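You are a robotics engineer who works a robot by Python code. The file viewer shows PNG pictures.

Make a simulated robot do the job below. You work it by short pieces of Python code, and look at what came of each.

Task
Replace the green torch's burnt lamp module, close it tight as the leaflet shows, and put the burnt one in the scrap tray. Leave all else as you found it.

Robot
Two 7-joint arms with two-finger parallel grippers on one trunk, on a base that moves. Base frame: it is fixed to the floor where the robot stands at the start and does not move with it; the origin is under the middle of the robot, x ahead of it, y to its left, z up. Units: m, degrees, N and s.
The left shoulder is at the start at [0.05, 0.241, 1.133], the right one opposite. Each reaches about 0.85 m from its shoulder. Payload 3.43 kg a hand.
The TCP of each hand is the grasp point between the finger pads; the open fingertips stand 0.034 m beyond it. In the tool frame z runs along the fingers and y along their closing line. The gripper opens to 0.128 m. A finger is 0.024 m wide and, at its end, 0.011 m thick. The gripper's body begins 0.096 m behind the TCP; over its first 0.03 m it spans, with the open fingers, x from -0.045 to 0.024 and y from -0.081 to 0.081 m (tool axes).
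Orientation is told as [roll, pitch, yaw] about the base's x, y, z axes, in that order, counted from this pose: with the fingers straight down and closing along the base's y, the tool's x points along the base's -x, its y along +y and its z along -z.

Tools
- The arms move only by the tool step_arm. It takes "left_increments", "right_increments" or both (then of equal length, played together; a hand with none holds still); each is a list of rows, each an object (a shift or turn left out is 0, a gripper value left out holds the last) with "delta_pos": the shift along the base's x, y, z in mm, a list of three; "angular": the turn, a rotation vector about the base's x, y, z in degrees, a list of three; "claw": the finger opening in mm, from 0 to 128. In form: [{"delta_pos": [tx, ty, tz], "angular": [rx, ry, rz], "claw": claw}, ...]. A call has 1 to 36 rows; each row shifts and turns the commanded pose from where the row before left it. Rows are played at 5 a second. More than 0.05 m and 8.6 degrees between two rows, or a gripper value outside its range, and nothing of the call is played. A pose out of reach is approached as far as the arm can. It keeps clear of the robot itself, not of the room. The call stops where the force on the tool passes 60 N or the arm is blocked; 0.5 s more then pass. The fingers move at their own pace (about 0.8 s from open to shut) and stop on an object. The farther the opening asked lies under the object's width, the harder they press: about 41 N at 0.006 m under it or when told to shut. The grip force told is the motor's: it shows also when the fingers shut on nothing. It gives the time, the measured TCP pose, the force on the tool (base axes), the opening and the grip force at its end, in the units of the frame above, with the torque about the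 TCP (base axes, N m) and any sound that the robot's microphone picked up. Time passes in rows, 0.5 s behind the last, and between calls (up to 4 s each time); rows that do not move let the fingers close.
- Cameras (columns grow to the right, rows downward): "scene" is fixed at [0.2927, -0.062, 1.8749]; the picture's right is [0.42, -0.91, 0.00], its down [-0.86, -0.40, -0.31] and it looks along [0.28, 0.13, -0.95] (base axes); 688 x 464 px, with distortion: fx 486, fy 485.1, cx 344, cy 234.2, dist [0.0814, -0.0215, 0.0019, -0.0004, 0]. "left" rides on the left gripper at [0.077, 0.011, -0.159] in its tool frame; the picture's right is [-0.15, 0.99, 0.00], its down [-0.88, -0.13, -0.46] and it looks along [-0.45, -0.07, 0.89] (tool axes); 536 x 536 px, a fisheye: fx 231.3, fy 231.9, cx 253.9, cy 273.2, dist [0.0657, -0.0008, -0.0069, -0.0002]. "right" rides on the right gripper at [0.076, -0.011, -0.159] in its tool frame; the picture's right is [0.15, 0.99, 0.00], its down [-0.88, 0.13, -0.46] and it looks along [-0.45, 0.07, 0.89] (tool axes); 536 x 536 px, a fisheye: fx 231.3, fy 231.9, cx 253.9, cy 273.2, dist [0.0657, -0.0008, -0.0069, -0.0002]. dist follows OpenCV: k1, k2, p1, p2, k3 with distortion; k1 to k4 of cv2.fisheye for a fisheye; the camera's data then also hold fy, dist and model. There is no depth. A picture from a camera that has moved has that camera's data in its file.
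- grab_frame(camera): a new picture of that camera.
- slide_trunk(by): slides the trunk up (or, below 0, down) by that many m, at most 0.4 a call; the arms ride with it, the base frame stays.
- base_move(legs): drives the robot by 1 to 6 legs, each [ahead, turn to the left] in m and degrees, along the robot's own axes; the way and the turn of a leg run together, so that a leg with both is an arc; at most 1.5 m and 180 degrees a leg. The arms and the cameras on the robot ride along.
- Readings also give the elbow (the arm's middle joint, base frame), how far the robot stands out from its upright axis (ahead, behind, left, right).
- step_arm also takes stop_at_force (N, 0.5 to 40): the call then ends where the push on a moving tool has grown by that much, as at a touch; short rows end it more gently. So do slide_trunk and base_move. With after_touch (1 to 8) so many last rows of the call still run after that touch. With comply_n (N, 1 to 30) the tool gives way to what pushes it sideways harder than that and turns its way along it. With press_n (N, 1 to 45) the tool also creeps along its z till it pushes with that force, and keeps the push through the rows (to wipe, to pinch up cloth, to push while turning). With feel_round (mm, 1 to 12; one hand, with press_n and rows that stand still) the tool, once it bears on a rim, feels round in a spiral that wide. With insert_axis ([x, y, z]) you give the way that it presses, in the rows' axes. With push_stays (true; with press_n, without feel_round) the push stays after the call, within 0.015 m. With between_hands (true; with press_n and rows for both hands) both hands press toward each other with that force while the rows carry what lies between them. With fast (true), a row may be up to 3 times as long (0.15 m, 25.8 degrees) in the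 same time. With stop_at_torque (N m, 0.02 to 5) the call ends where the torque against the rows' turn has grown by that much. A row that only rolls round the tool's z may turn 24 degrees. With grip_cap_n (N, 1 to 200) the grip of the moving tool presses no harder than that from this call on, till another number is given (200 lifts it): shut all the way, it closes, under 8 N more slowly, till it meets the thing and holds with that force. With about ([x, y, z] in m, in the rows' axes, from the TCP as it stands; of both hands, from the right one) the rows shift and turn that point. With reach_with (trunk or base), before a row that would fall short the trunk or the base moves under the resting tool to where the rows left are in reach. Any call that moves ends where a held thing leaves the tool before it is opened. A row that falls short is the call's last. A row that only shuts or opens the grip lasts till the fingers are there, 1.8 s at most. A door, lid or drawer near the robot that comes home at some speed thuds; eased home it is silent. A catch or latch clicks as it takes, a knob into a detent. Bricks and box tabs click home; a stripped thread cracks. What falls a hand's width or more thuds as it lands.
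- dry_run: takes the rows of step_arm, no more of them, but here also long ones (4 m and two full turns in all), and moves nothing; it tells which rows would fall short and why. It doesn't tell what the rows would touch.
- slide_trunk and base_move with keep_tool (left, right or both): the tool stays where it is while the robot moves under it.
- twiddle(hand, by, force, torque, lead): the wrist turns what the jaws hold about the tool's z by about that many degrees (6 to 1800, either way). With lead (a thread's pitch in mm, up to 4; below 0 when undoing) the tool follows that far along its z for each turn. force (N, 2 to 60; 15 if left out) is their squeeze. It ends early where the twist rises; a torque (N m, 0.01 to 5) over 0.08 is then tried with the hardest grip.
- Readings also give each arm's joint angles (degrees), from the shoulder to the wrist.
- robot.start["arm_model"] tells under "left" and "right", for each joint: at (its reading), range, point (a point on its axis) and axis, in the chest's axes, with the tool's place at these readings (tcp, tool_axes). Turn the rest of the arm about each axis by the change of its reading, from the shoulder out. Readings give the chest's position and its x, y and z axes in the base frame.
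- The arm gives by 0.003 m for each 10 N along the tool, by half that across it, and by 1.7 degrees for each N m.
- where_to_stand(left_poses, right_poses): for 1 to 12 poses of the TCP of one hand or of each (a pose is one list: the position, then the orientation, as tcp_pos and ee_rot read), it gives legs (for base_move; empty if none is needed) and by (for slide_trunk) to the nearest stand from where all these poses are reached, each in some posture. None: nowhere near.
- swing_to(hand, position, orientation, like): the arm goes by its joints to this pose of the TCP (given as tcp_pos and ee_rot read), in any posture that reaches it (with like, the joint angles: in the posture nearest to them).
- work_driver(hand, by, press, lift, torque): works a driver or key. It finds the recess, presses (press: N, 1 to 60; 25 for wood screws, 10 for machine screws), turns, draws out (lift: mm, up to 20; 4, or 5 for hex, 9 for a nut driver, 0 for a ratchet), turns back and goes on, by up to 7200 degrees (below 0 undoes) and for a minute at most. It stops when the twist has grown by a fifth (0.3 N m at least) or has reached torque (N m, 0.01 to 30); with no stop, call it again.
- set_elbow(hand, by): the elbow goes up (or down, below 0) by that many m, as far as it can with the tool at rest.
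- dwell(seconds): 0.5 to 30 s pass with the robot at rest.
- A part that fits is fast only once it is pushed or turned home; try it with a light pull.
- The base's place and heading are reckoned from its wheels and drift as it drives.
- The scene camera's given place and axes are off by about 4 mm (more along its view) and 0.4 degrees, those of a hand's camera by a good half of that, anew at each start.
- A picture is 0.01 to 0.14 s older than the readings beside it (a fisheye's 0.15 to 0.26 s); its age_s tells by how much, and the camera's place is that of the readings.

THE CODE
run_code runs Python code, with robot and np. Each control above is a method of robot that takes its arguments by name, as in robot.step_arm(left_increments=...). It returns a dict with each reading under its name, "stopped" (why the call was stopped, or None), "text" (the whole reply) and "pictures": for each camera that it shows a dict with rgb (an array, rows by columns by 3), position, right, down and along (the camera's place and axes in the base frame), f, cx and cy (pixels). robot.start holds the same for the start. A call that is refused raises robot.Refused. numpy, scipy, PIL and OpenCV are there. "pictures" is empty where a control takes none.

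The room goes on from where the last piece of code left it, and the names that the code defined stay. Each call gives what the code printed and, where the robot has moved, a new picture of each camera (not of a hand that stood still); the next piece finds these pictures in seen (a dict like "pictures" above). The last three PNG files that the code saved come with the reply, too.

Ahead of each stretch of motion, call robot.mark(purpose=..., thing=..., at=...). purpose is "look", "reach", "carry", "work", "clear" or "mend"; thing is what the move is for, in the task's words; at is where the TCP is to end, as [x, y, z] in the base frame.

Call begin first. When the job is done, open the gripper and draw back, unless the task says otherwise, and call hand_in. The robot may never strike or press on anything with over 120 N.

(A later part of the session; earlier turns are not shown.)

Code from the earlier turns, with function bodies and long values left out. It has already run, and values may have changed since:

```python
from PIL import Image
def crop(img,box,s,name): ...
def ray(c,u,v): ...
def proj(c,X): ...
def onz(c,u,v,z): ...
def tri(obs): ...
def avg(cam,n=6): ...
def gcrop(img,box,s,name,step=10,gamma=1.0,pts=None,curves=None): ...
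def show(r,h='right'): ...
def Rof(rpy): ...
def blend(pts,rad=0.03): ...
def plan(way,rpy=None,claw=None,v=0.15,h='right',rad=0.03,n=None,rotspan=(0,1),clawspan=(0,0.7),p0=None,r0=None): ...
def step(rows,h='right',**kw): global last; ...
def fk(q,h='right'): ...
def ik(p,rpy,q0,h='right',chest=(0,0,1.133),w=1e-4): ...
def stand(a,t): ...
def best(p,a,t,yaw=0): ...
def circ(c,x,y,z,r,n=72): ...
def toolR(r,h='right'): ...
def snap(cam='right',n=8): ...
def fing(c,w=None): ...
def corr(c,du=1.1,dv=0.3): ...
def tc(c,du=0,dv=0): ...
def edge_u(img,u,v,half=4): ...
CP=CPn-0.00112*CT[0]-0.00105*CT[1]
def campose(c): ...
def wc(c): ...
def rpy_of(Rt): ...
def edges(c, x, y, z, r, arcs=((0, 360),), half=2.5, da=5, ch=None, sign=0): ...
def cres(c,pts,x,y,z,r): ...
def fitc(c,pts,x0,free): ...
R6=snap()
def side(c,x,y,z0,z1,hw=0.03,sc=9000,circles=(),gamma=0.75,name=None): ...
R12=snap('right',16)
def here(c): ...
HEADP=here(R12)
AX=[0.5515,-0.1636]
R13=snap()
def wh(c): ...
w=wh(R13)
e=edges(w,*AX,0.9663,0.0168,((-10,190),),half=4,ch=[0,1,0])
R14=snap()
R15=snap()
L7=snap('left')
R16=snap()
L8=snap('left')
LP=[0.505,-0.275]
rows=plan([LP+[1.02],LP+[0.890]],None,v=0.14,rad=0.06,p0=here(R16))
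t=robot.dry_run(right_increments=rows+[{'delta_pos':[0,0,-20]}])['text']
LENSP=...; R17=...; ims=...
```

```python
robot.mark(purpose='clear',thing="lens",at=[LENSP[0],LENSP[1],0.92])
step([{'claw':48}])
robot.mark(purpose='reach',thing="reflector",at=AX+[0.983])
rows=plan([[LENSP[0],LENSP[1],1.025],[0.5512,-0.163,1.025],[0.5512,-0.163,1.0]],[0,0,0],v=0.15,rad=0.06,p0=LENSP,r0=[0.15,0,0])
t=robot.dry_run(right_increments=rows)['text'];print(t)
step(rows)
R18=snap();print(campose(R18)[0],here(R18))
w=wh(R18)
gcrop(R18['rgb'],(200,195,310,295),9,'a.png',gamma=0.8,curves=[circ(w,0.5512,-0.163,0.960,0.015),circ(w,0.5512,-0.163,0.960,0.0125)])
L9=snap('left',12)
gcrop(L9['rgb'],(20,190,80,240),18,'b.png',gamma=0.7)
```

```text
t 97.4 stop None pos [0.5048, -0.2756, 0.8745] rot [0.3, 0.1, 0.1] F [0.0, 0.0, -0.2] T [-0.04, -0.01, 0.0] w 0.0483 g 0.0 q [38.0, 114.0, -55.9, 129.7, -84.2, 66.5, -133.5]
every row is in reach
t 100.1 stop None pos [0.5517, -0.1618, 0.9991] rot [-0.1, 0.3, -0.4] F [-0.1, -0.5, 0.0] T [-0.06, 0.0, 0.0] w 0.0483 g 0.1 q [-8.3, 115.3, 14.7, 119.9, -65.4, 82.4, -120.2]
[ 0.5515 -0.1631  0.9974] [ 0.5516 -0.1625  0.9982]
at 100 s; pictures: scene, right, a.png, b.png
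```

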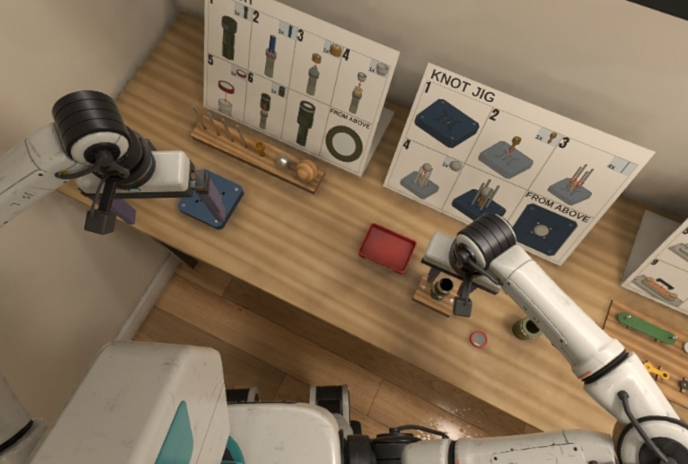

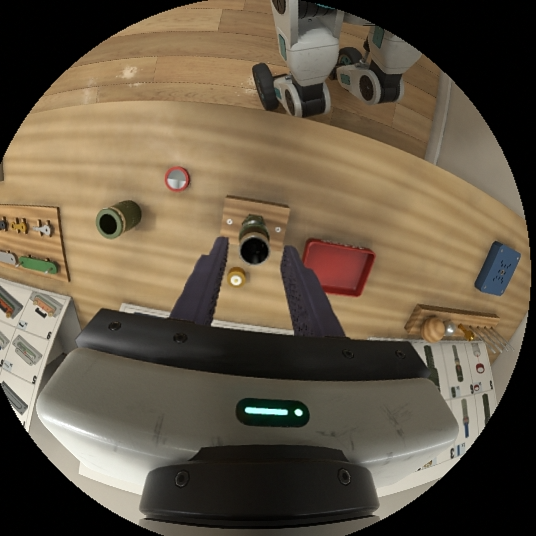

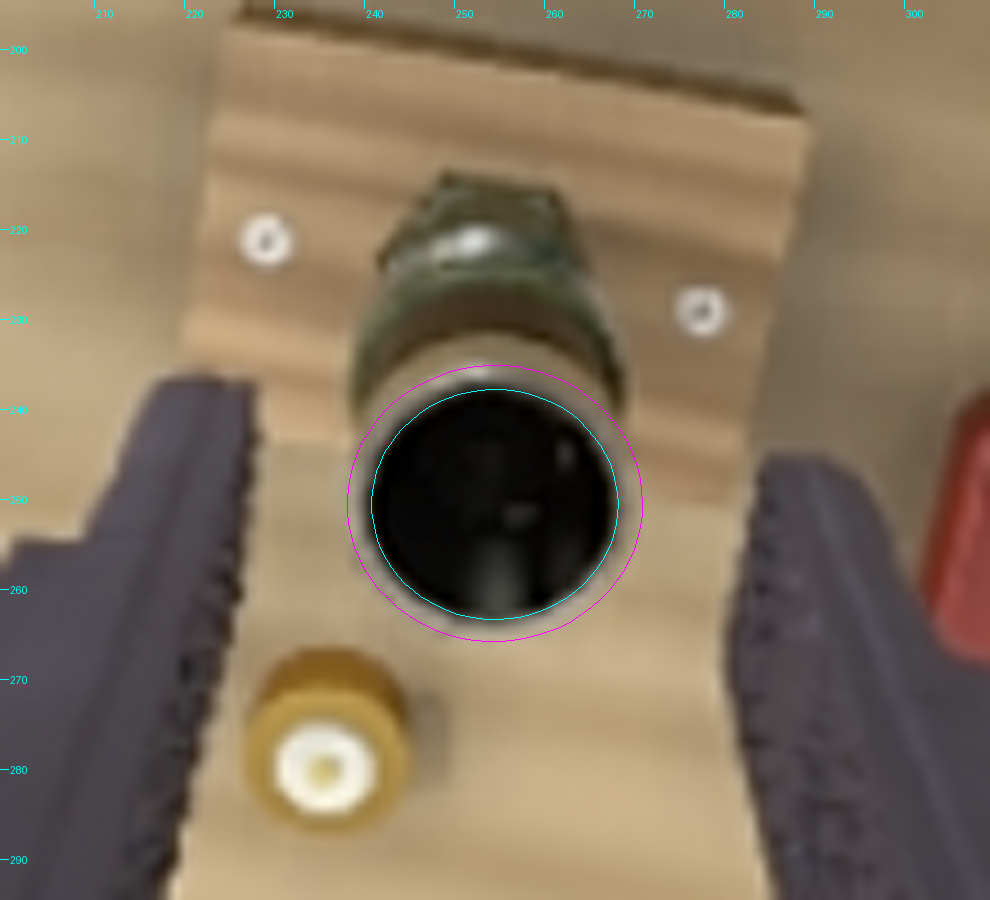

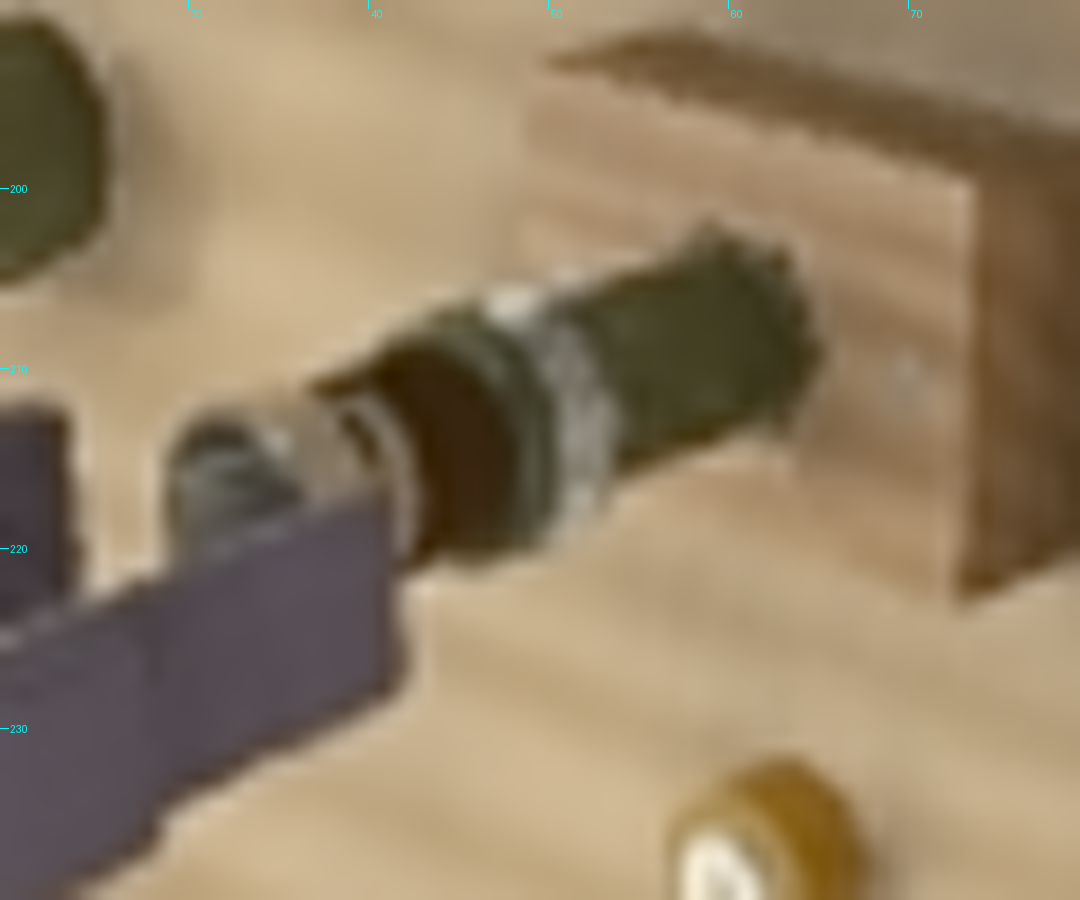

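```python
step(plan([[0.5514,-0.1631,0.981]],None,claw=42,n=3,p0=here(R18)))
R19=snap();print(here(R19))
step([{'claw':18}],grip_cap_n=12)
R20=snap();L10=snap('left');print(here(R20))
RP=[0.615,-0.275]
robot.mark(purpose='carry',thing="reflector",at=RP+[0.881])
step([{'delta_pos':[0,0,d]} for d in (2,4,5,5,4)],stop_at_force=5)
R21=snap();L11=snap('left');print(here(R21))
ims=[gcrop(c['rgb'],(215,200,295,290),6,None,gamma=0.7,curves=[circ(tc(c),0,0,0.021,0.0125)]) for c in (R19,R20,R21)]
Image.fromarray(np.hstack([np.array(i) for i in ims])).save('a.png')
ims=[gcrop(c['rgb'],(5,180,85,255),9,None,gamma=0.7) for c in (L10,L11)]
Image.fromarray(np.hstack([np.array(i) for i in ims])).save('b.png')
```

```text
t 101.2 stop None pos [0.5516, -0.1626, 0.9818] rot [0.0, 0.2, 0.0] F [-0.2, -0.9, 0.4] T [-0.02, 0.01, -0.01] w 0.043 g 0.1 q [-9.9, 114.4, 13.7, 121.0, -67.6, 80.2, -119.9]
[ 0.5517 -0.1621  0.9822]
t 102.6 stop None pos [0.552, -0.1625, 0.9811] rot [0.0, 0.3, 0.0] F [-0.1, -0.2, 0.6] T [0.01, 0.02, 0.0] w 0.0294 g 11.7 q [-9.8, 114.4, 13.7, 120.9, -67.5, 80.3, -120.0]
[ 0.5515 -0.1624  0.9817]
t 104.0 stop None pos [0.5522, -0.1622, 1.0023] rot [0.0, 0.3, 0.0] F [0.2, -1.2, 0.2] T [-0.03, 0.02, -0.01] w 0.0293 g 10.5 q [-7.9, 115.2, 14.8, 119.6, -65.1, 82.9, -120.9]
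[ 0.5519 -0.1624  1.0025]
at 104 s; pictures: scene, right, a.png, b.png
```

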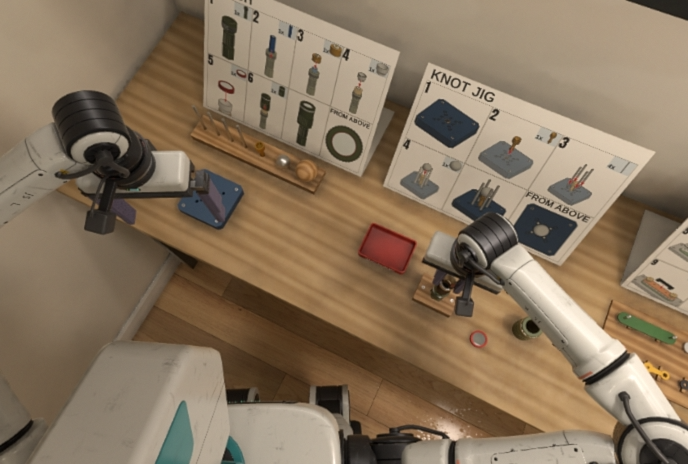

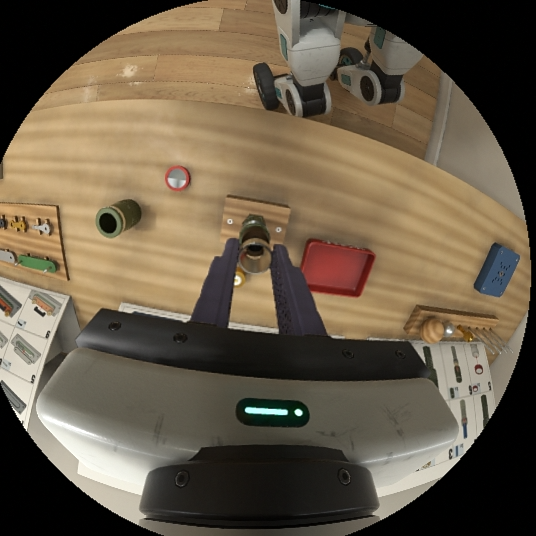

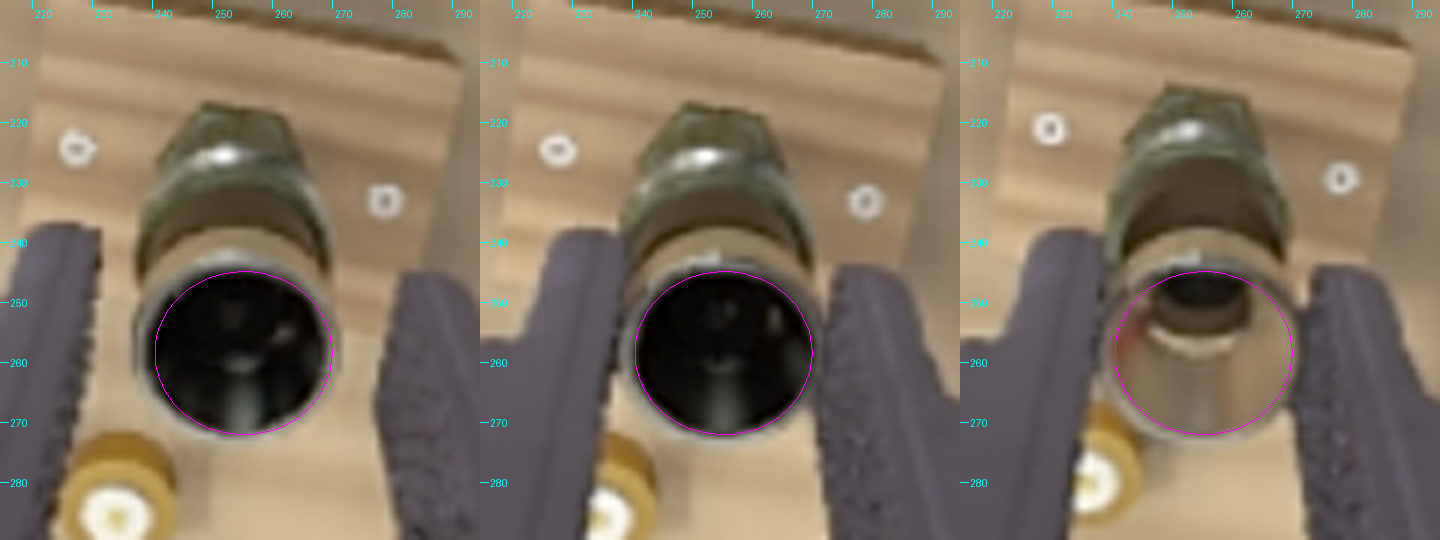

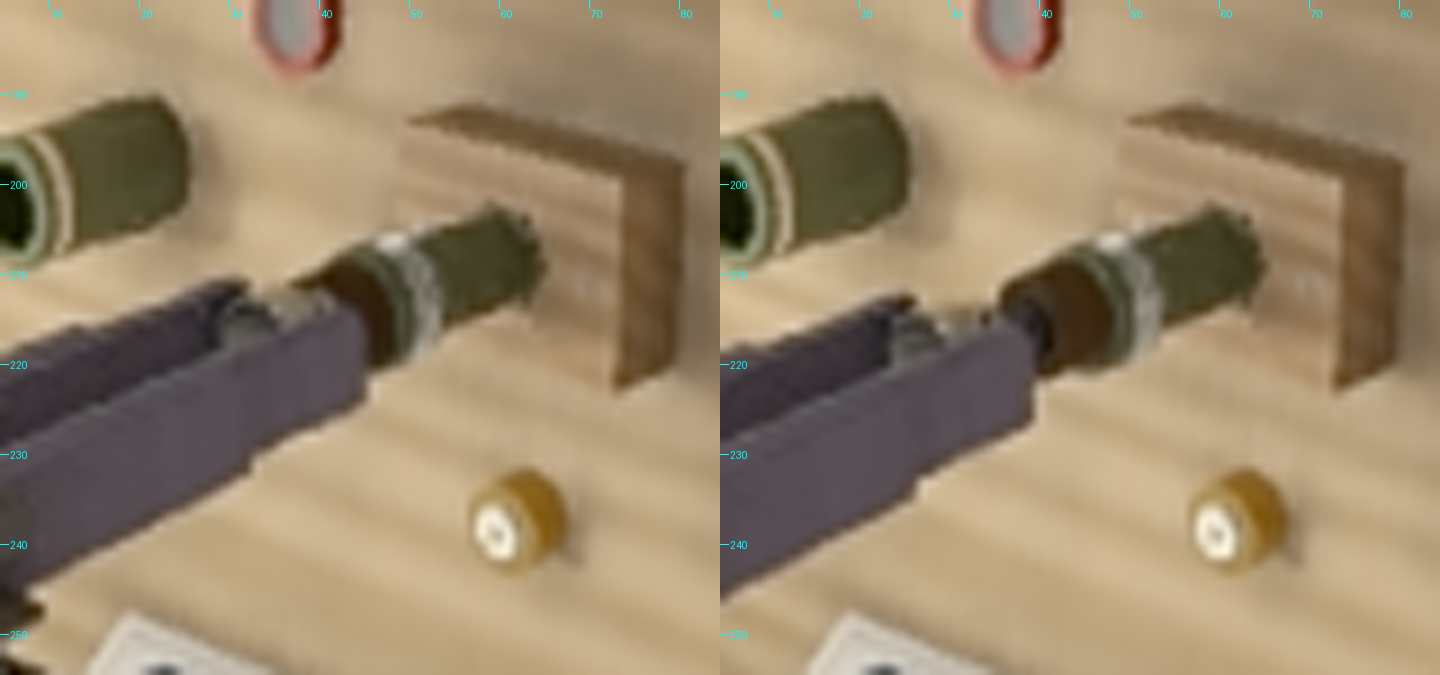

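```python
RP=[0.605,-0.275]
robot.mark(purpose='carry',thing="reflector",at=RP+[0.881])
rows=plan([RP+[1.012],RP+[0.892]],None,v=0.14,rad=0.06,p0=here(R21))
t=robot.dry_run(right_increments=rows+[{'delta_pos':[0,0,-20]}])['text'];print(t)
if 'every row' in t:
    step(rows)
    step([{'delta_pos':[0,0,-d]} for d in [4,3]+[1.5]*10],stop_at_force=3)
    R22=snap('right',12);S8=snap('scene');REFP=here(R22)
    print(REFP)
    side(wh(R22),*AX,0.885,0.995,name='a.png',circles=[(*AX,0.9405,0.0135)],gamma=0.5)
    ims=[gcrop(c['rgb'],(215,200,295,290),7,None,gamma=0.7,curves=[circ(tc(c),0,0,0.021,0.0125)]) for c in (R21,R22)]
    Image.fromarray(np.hstack([np.array(i) for i in ims])).save('b.png')
    gcrop(S8['rgb'],(400,250,520,360),8,'c.png',gamma=0.7)
```

```text
every row is in reach
t 106.3 stop None pos [0.6035, -0.276, 0.8911] rot [0.0, 0.3, 0.0] F [-0.4, 0.3, -0.1] T [-0.03, -0.02, 0.0] w 0.0293 g 11.2 q [17.6, 99.7, -26.1, 108.4, -83.4, 79.5, -139.9]
t 108.3 stop stopped in row 8 (right hand): the force on the tool changed by as much as was asked; the commanded pose now lies on the row's line, as far along as the tool got pos [0.6043, -0.277, 0.8793] rot [0.0, 0.3, 0.0] F [0.6, -0.8, 0.6] T [-0.03, -0.02, -0.03] w 0.0293 g 11.0 q [16.9, 99.0, -27.0, 108.1, -84.5, 78.2, -139.8]
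[ 0.6032 -0.2769  0.8797]
at 108 s; pictures: scene, right, a.png, b.png, c.png
```

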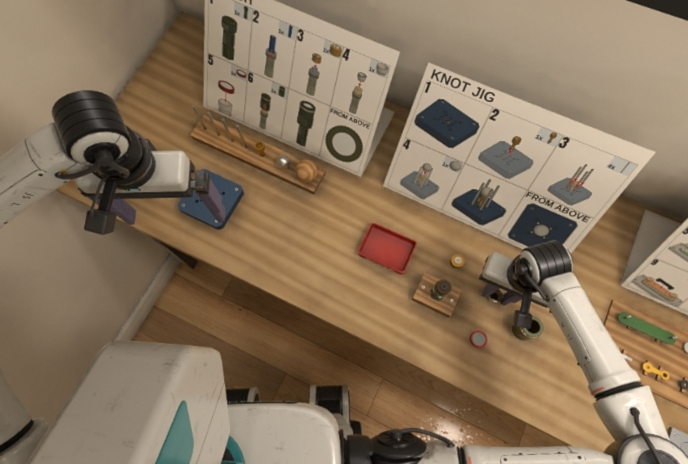

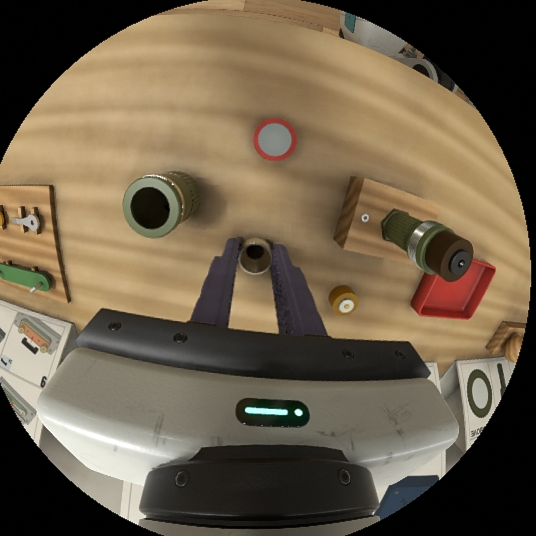

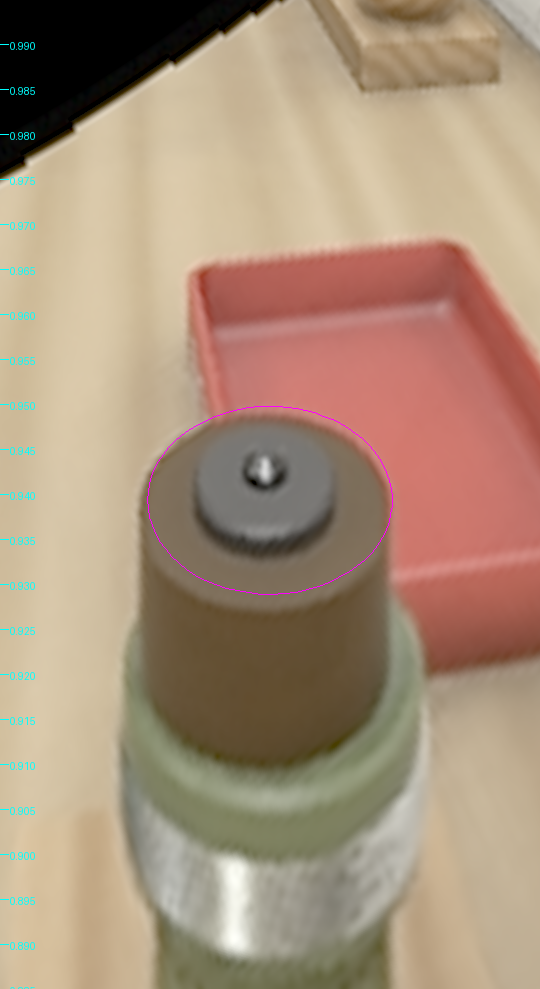

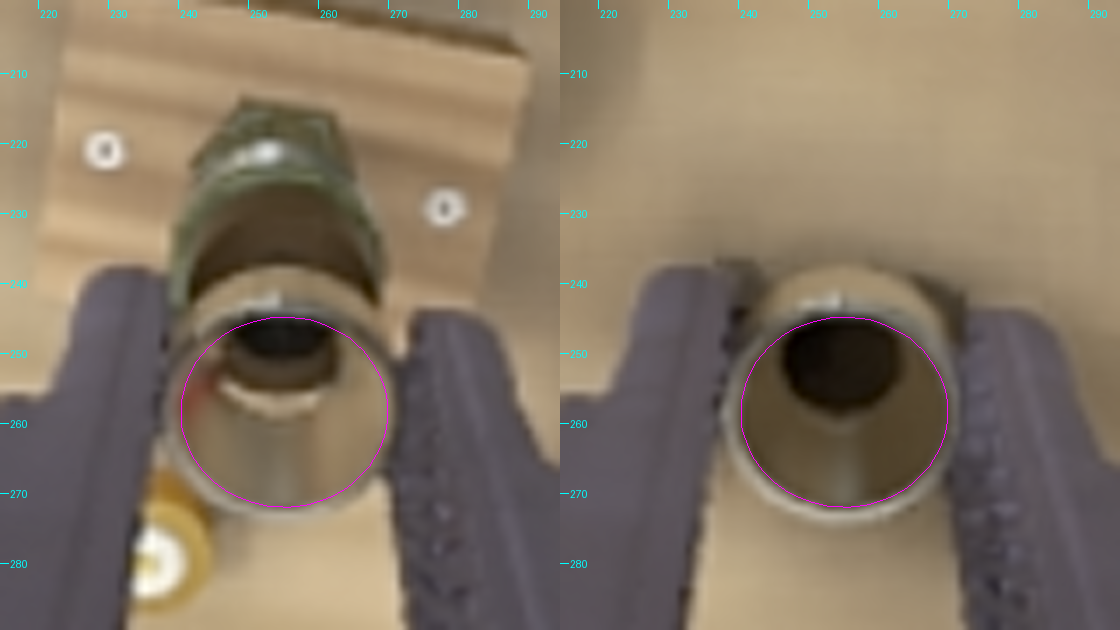

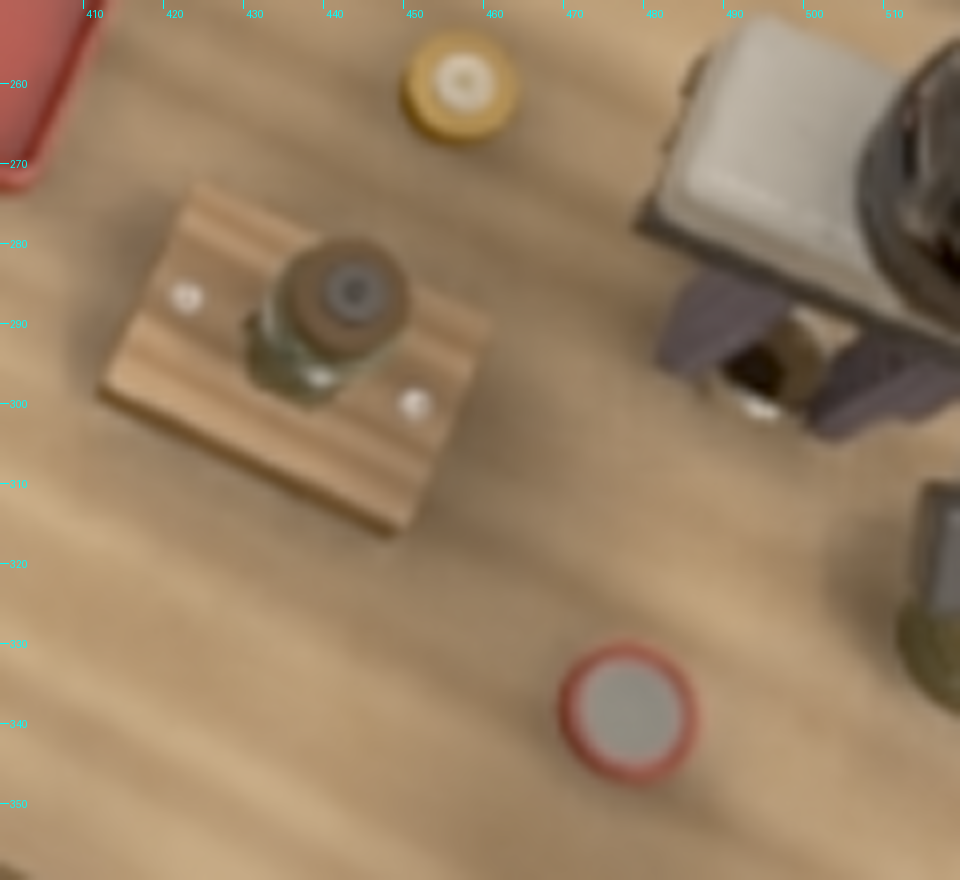

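```python
robot.mark(purpose='clear',thing="reflector",at=[REFP[0],REFP[1],0.93])
step([{'claw':44}])
robot.mark(purpose='reach',thing="burnt lamp module",at=AX+[0.9625])
rows=plan([[REFP[0],REFP[1],1.012],[0.5512,-0.1632,1.012],[0.5512,-0.1632,0.964]],[0,0,0],v=0.14,rad=0.05,p0=REFP,r0=[0,0.1,0])
t=robot.dry_run(right_increments=rows)['text'];print(t)
step(rows)
R23=snap();print(campose(R23)[0],here(R23))
w=wh(R23)
e=edges(w,0.5512,-0.163,0.9405,0.0135,((10,170),),half=3,ch=[1,1,0])
for z in (0.939,0.9405,0.942): print(fitc(w,e,AX+[z,0.0135],[0,1,3]))
gcrop(R23['rgb'],(200,195,310,295),9,'a.png',gamma=0.6,curves=[circ(w,0.5512,-0.163,0.9405,0.0135),circ(tc(R23),0,0,here(R23)[2]-0.9405,0.0135)],pts=e)
```

```text
t 108.8 stop None pos [0.6055, -0.276, 0.8809] rot [0.0, 0.3, 0.0] F [-0.6, 0.1, 0.4] T [0.01, 0.01, -0.01] w 0.0445 g 0.0 q [16.8, 98.6, -26.6, 107.9, -84.8, 78.6, -139.8]
every row is in reach
t 111.4 stop None pos [0.5519, -0.163, 0.9645] rot [0.0, 0.1, 0.0] F [0.1, 0.1, 0.2] T [-0.01, 0.02, -0.02] w 0.0445 g 0.0 q [-12.5, 112.2, 14.4, 121.9, -70.8, 79.5, -118.7]
[ 0.5508 -0.1627  0.9644] [ 0.5514 -0.1629  0.9645]
(array([ 0.5508, -0.1637,  0.939 ,  0.0138]), 0.11103509274004776)
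(array([ 0.5502, -0.1638,  0.9405,  0.0137]), 0.11012855209621163)
(array([ 0.5496, -0.1639,  0.942 ,  0.0135]), 0.10922207145792547)
at 111 s; pictures: scene, right, a.png
```

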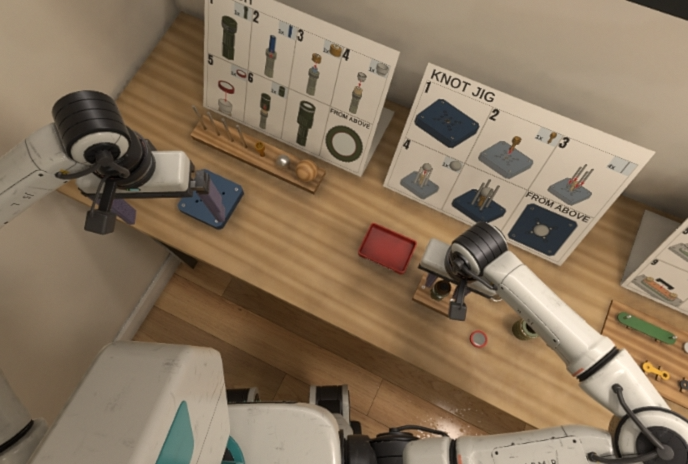

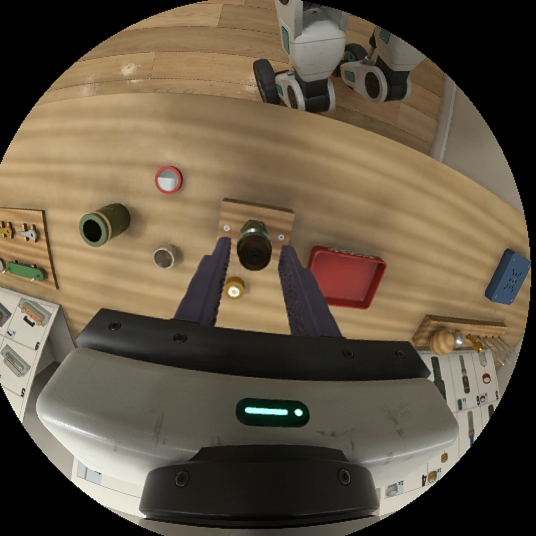

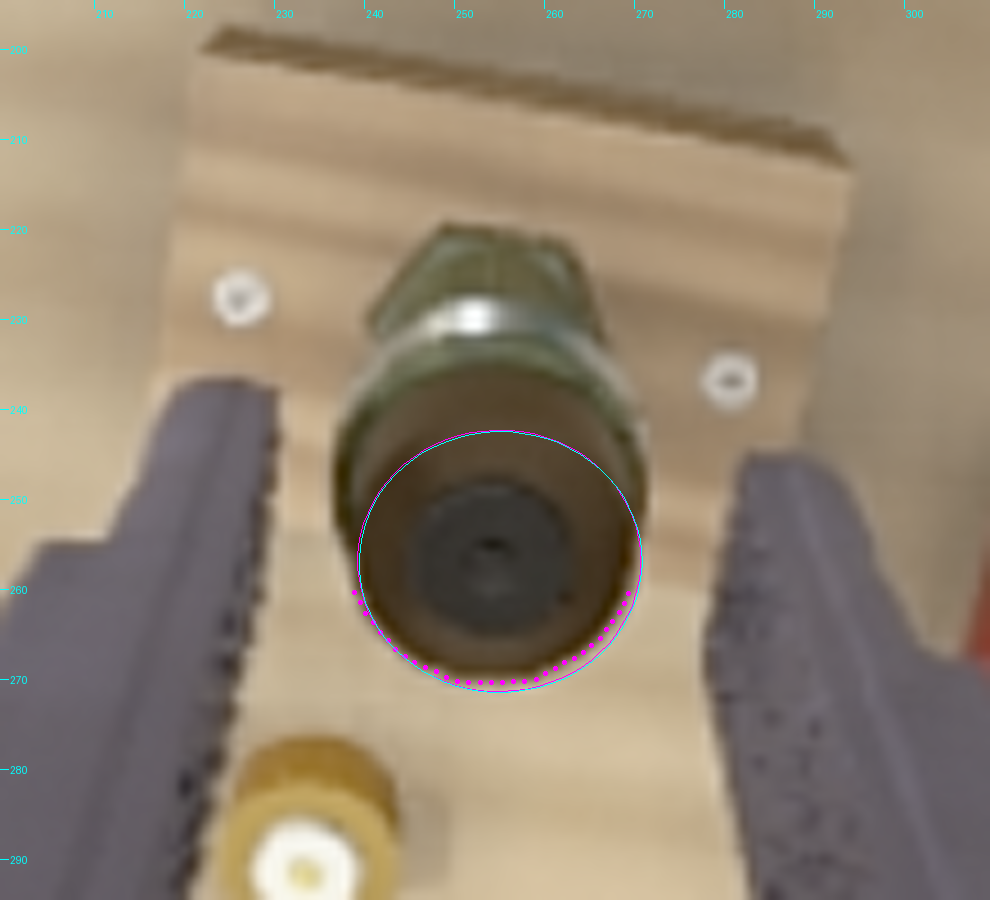

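```python
step([{'delta_pos':[-0.5,-0.6,-1.5]},{'claw':15}],grip_cap_n=14)
R24=snap();L12=snap('left');print(here(R24))
robot.mark(purpose='carry',thing="burnt lamp module",at=[0.597,-0.04,0.883])
step([{'delta_pos':[0,0,d]} for d in (2,4,5,5,5,4)],stop_at_force=5)
R25=snap();L13=snap('left');print(here(R25))
ims=[gcrop(c['rgb'],(215,200,295,290),6,None,gamma=0.6,curves=[circ(tc(c),0,0,0.0225,0.0135)]) for c in (R23,R24,R25)]
Image.fromarray(np.hstack([np.array(i) for i in ims])).save('a.png')
ims=[gcrop(c['rgb'],(5,180,85,255),9,None,gamma=0.7) for c in (L12,L13)]
Image.fromarray(np.hstack([np.array(i) for i in ims])).save('b.png')
w=wh(R23)
print([onz(w,u,v,0.862) for u,v in ((312,248),(387,260),(369,308))])
w=wh(R6)
print([onz(w,u,v,0.862) for u,v in ((212,56),(160,101),(222,168),(272,127))])
```

```text
t 113.3 stop None pos [0.5512, -0.1635, 0.9619] rot [0.1, -0.1, 0.0] F [0.7, 1.1, -1.0] T [-0.03, 0.0, 0.01] w 0.0275 g 11.7 q [-12.2, 111.9, 14.1, 122.1, -71.1, 79.6, -118.5]
[ 0.5508 -0.163   0.9624]
t 114.9 stop None pos [0.5512, -0.1628, 0.9886] rot [0.1, -0.1, 0.0] F [0.3, 0.0, -0.9] T [0.02, 0.02, -0.02] w 0.0275 g 10.5 q [-9.9, 113.0, 15.7, 120.7, -67.9, 82.5, -119.5]
[ 0.5519 -0.1627  0.9887]
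[array([ 0.5613, -0.0905,  0.862 ]), array([0.5599, 0.0192, 0.862 ]), array([0.6382, 0.0223, 0.862 ])]
[array([0.641 , 0.0195, 0.862 ]), array([0.5667, 0.0208, 0.862 ]), array([ 0.568 , -0.0847,  0.862 ]), array([ 0.6383, -0.0845,  0.862 ])]
at 115 s; pictures: scene, right, a.png, b.png
```

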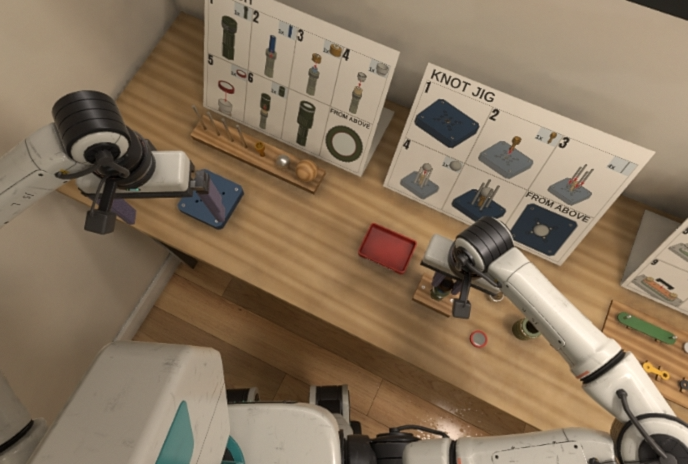

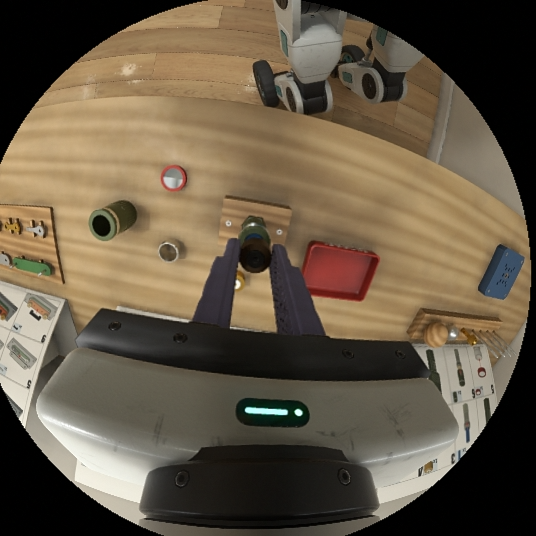

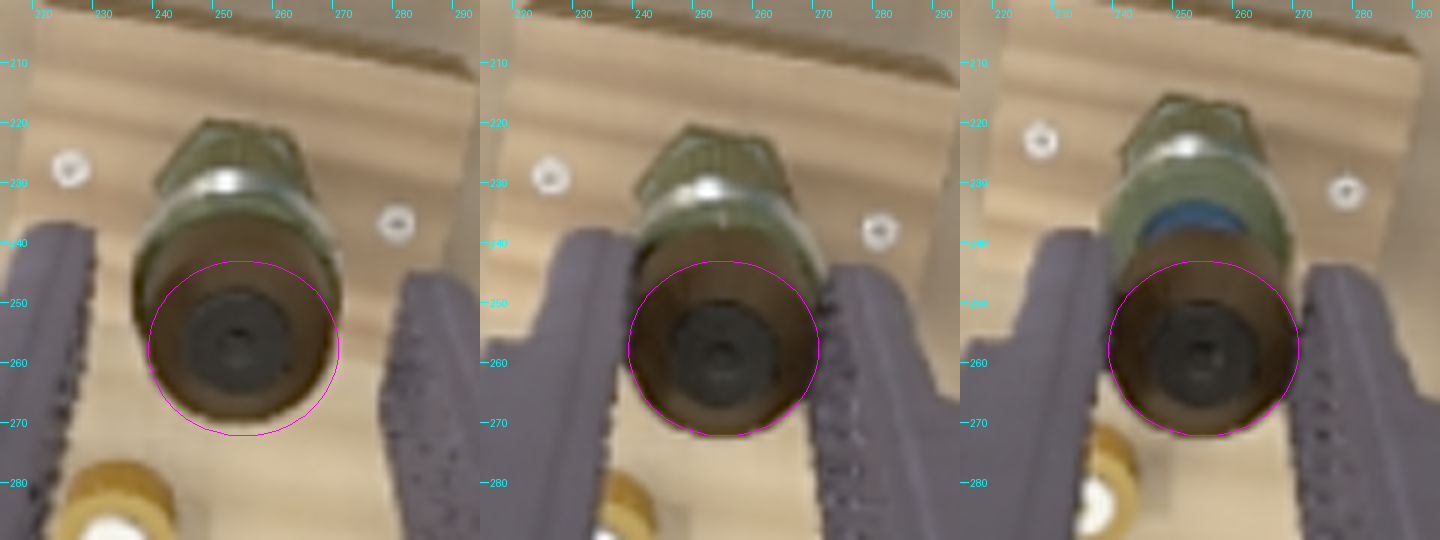

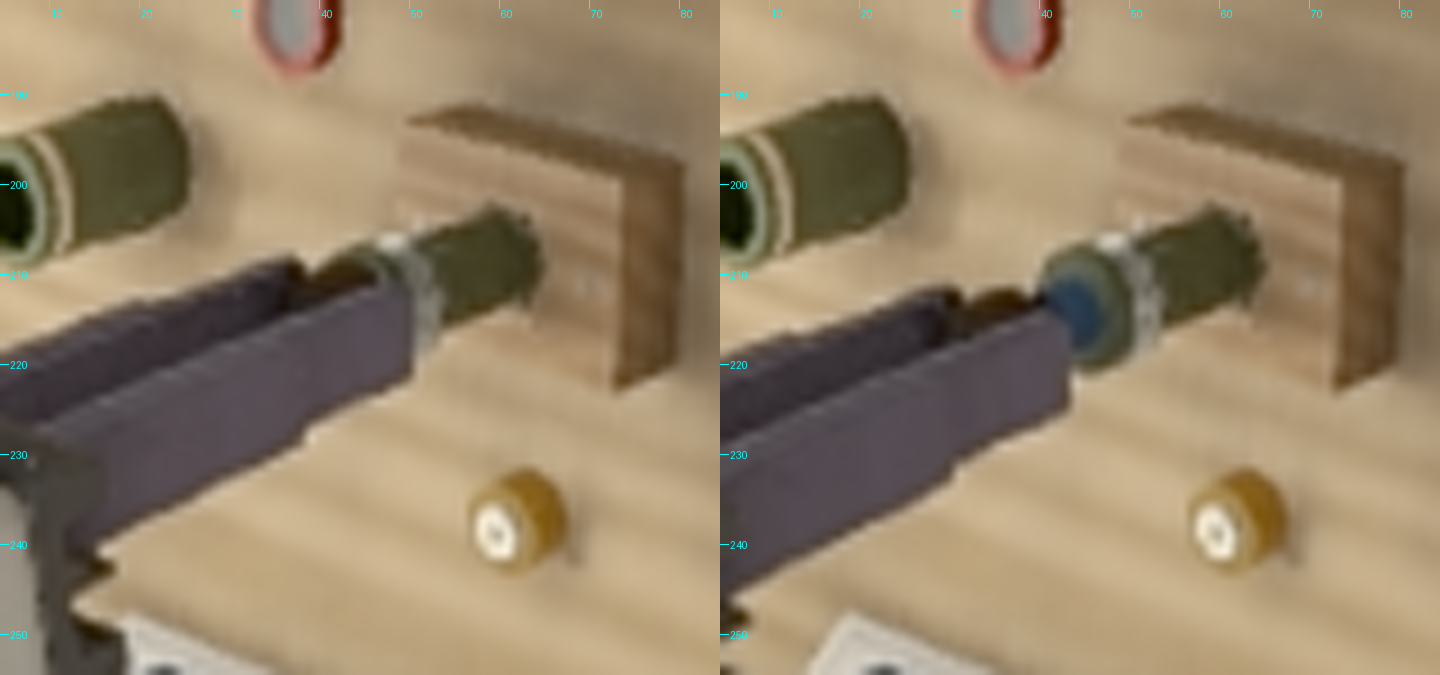

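```python
TP=[0.598,-0.036]
robot.mark(purpose='carry',thing="burnt lamp module",at=TP+[0.882])
rows=plan([TP+[1.0],TP+[0.893]],None,v=0.14,rad=0.06,p0=here(R25))
t=robot.dry_run(right_increments=rows+[{'delta_pos':[0,0,-15]}])['text'];print(t)
Image.fromarray(np.array(gcrop(R17['rgb'],(395,305,475,360),10,None))[::-1,::-1]).save('c.png')
if 'every row' in t:
    step(rows)
    step([{'delta_pos':[0,0,-d]} for d in [4,3]+[1.5]*10],stop_at_force=3)
    R26=snap('right',12);S9=snap('scene');TRP=here(R26)
    print(TRP)
    side(wh(R26),*AX,0.885,0.975,name='a.png',circles=[(*AX,0.9235,0.016)],gamma=0.6)
    gcrop(R26['rgb'],(130,190,350,340),5,'b.png',gamma=0.7)
```

```text
every row is in reach
t 117.2 stop None pos [0.5983, -0.0357, 0.8928] rot [0.1, 0.0, 0.0] F [0.6, 0.9, 0.1] T [-0.04, -0.01, -0.03] w 0.0275 g 11.2 q [-48.9, 138.2, 32.8, 106.8, -65.3, 58.6, -111.3]
t 119.0 stop stopped in row 7 (right hand): the force on the tool changed by as much as was asked; the commanded pose now lies on the row's line, as far along as the tool got pos [0.598, -0.0357, 0.8801] rot [0.1, -0.1, 0.0] F [-0.7, -0.4, 0.2] T [-0.01, 0.05, 0.02] w 0.0275 g 11.0 q [-50.3, 138.5, 32.3, 106.6, -66.3, 57.0, -110.9]
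[ 0.5982 -0.036   0.8807]
at 119 s; pictures: scene, right, c.png, a.png, b.png
```

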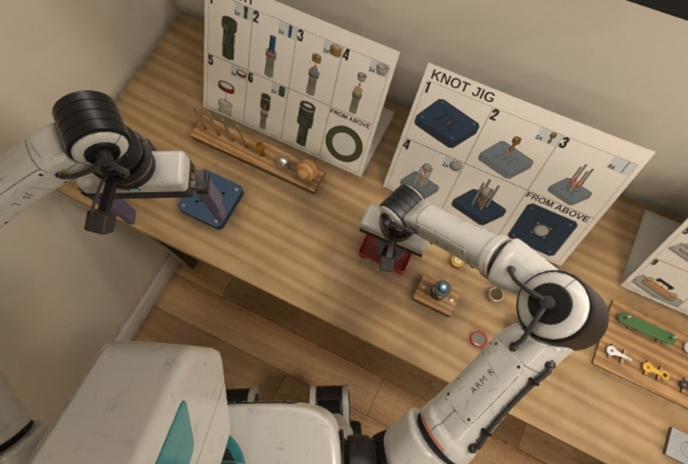

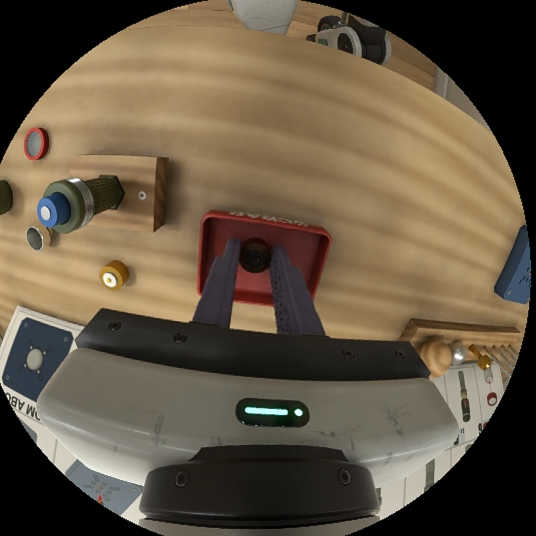

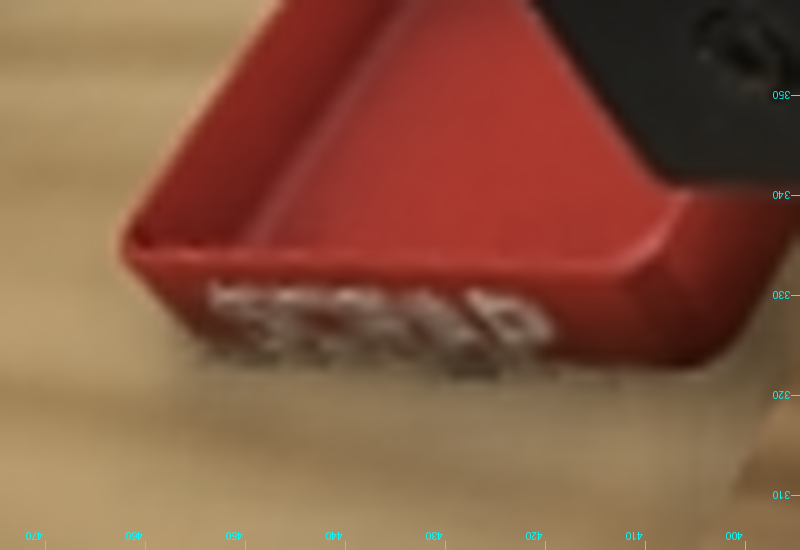

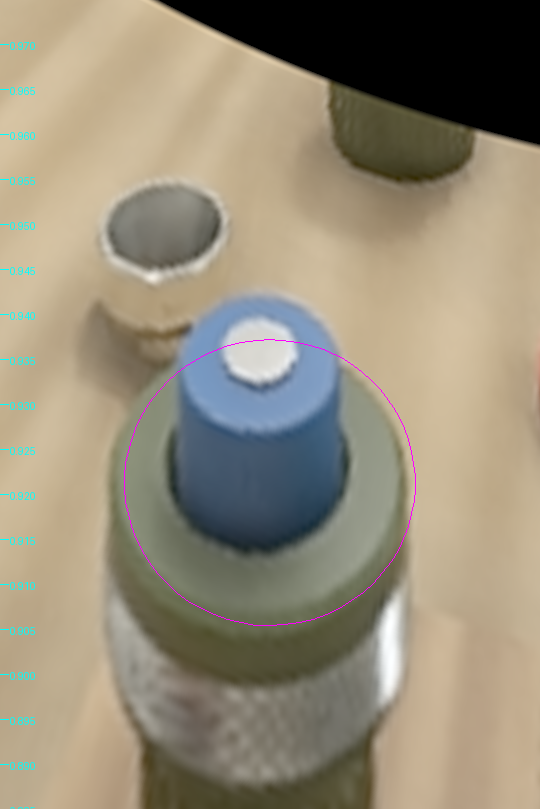

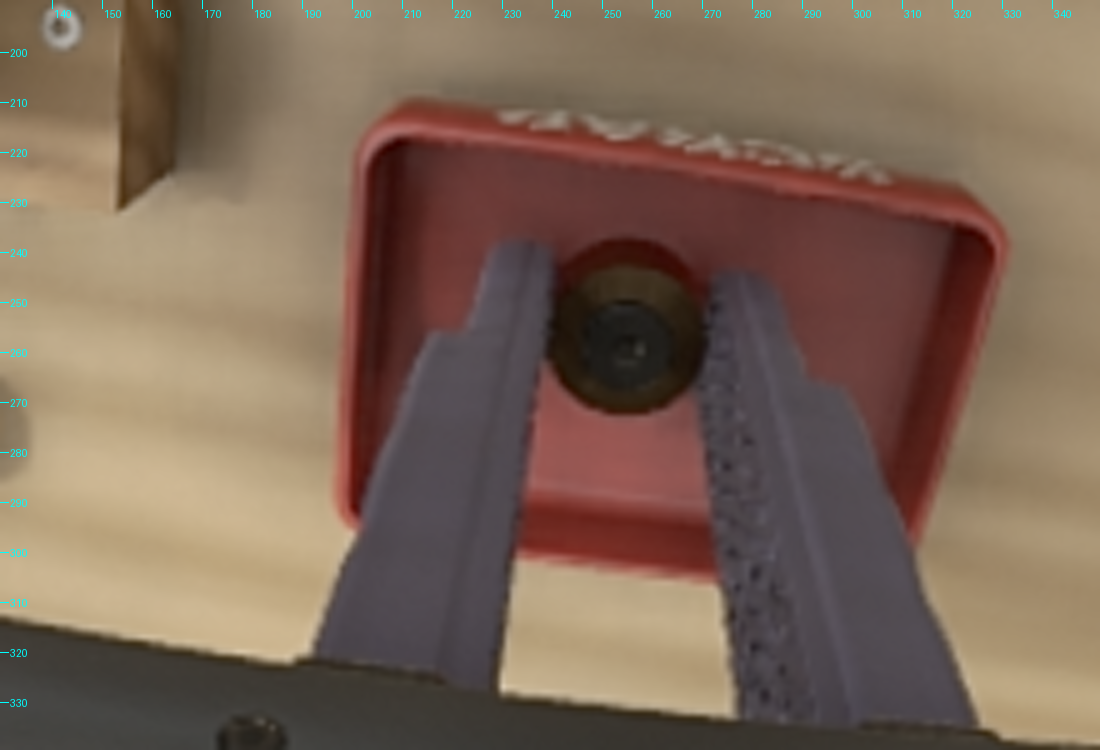

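```python
SP=np.mean([onz(wh(R13),237,276.3,0.861),onz(wh(R18),235.5,280,0.861),onz(wh(R23),233.5,291.5,0.861),onz(wh(R22),347,305.5,0.861)],0);print(SP)
SP=[float(SP[0]),float(SP[1])]
robot.mark(purpose='clear',thing="burnt lamp module",at=[TRP[0],TRP[1],0.93])
step([{'claw':42}])
robot.mark(purpose='reach',thing="new lamp module",at=SP+[0.879])
rows=plan([[TRP[0],TRP[1],0.95],SP+[0.95],SP+[0.90]],[0,0,0],v=0.14,rad=0.04,p0=TRP,r0=[0,0,0],claw=48,clawspan=(0.5,1))
t=robot.dry_run(right_increments=rows)['text'];print(t)
step(rows)
R27=snap();print(campose(R27)[0],here(R27))
w=wh(R27)
e=edges(w,*SP,0.857,0.0137,((0,180),),half=4,ch=[0,0,1])
for z in (0.8555,0.857,0.8585): print(fitc(w,e,SP+[z,0.0135],[0,1,3]))
gcrop(R27['rgb'],(200,195,310,295),9,'a.png',gamma=0.9,curves=[circ(w,*SP,0.857,0.0137)],pts=e)
```

```text
[ 0.6376 -0.1789  0.861 ]
t 119.8 stop None pos [0.598, -0.0357, 0.8801] rot [0.1, -0.1, 0.0] F [-0.3, -0.3, 0.6] T [0.0, 0.0, -0.04] w 0.0417 g 0.1 q [-50.3, 138.5, 32.3, 106.7, -66.3, 57.0, -110.9]
every row is in reach
t 122.3 stop None pos [0.6354, -0.1788, 0.8997] rot [0.2, -0.2, 0.1] F [-0.6, 0.2, -0.7] T [-0.02, -0.03, 0.02] w 0.0484 g 0.1 q [-35.4, 116.3, 20.6, 104.0, -72.4, 68.5, -130.7]
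[ 0.6345 -0.1791  0.9005] [ 0.6349 -0.1789  0.9001]
(array([ 0.6393, -0.1782,  0.8555,  0.0146]), 0.4053856148761725)
(array([ 0.6387, -0.1783,  0.857 ,  0.0145]), 0.4023089872354536)
(array([ 0.6381, -0.1784,  0.8585,  0.0144]), 0.3992328204548909)
at 122 s; pictures: scene, right, a.png
```

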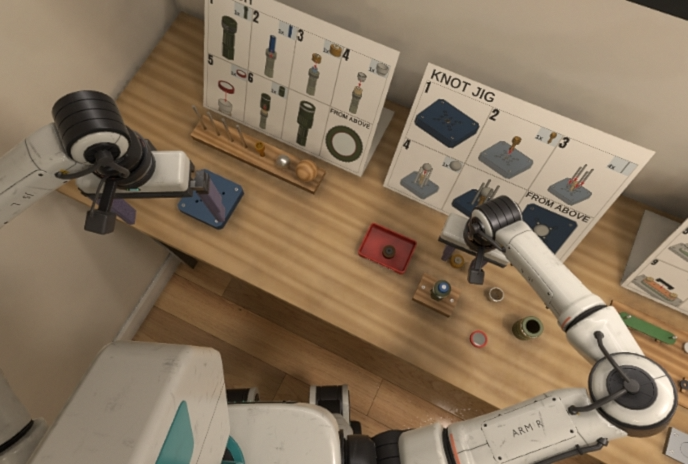

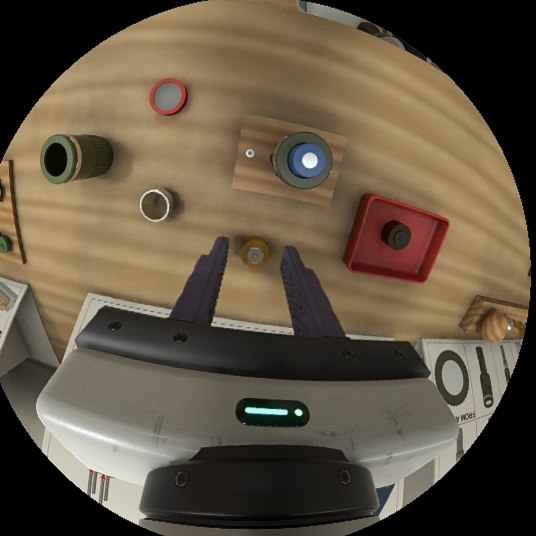

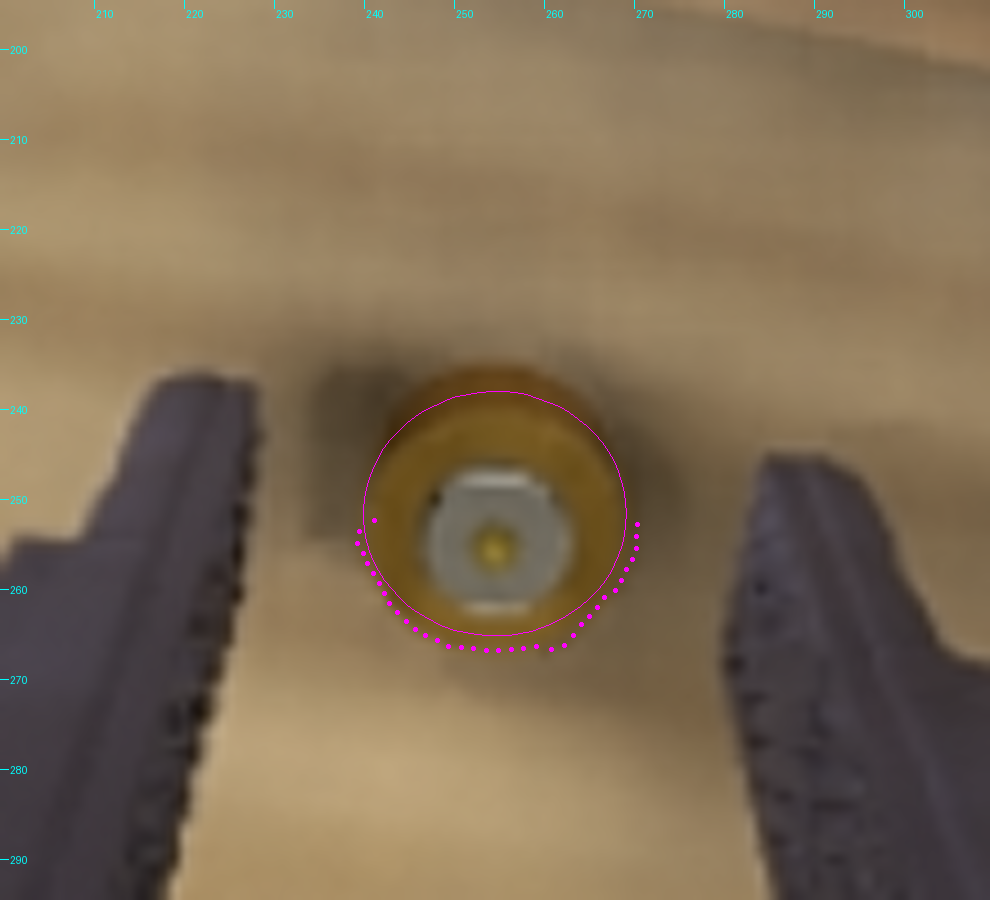

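```python
c=onz(wh(R27),254.7,255,0.860);print(c)
step(plan([[c[0],c[1],0.8792]],[0,0,0.1],claw=40,n=3,p0=here(R27)))
R28=snap();print(here(R28))
step([{'claw':15}],grip_cap_n=18)
R29=snap();print(here(R29))
ims=[gcrop(c['rgb'],(215,200,295,290),6,None,gamma=0.6,curves=[circ(tc(c),0,0,0.0225,0.0137),circ(tc(c),0,0,0.0195,0.0075)]) for c in (R24,R28,R29)]
Image.fromarray(np.hstack([np.array(i) for i in ims])).save('a.png')
gcrop(R29['rgb'],(225,105,365,225),8,'b.png',gamma=0.8)
```

```text
[ 0.6394 -0.1785  0.86  ]
t 123.2 stop None pos [0.641, -0.1787, 0.8806] rot [-0.1, 0.4, 0.1] F [0.5, 0.6, 0.7] T [0.01, 0.03, 0.03] w 0.0413 g 0.0 q [-40.1, 117.7, 21.2, 102.0, -72.1, 65.4, -131.5]
[ 0.6405 -0.1782  0.8805]
t 124.4 stop None pos [0.641, -0.1787, 0.8808] rot [-0.1, 0.4, 0.1] F [0.6, -0.7, 0.6] T [0.0, -0.01, -0.01] w 0.027 g 15.6 q [-40.0, 117.7, 21.2, 102.1, -72.2, 65.4, -131.4]
[ 0.6405 -0.1782  0.8807]
at 124 s; pictures: scene, right, a.png, b.png
```

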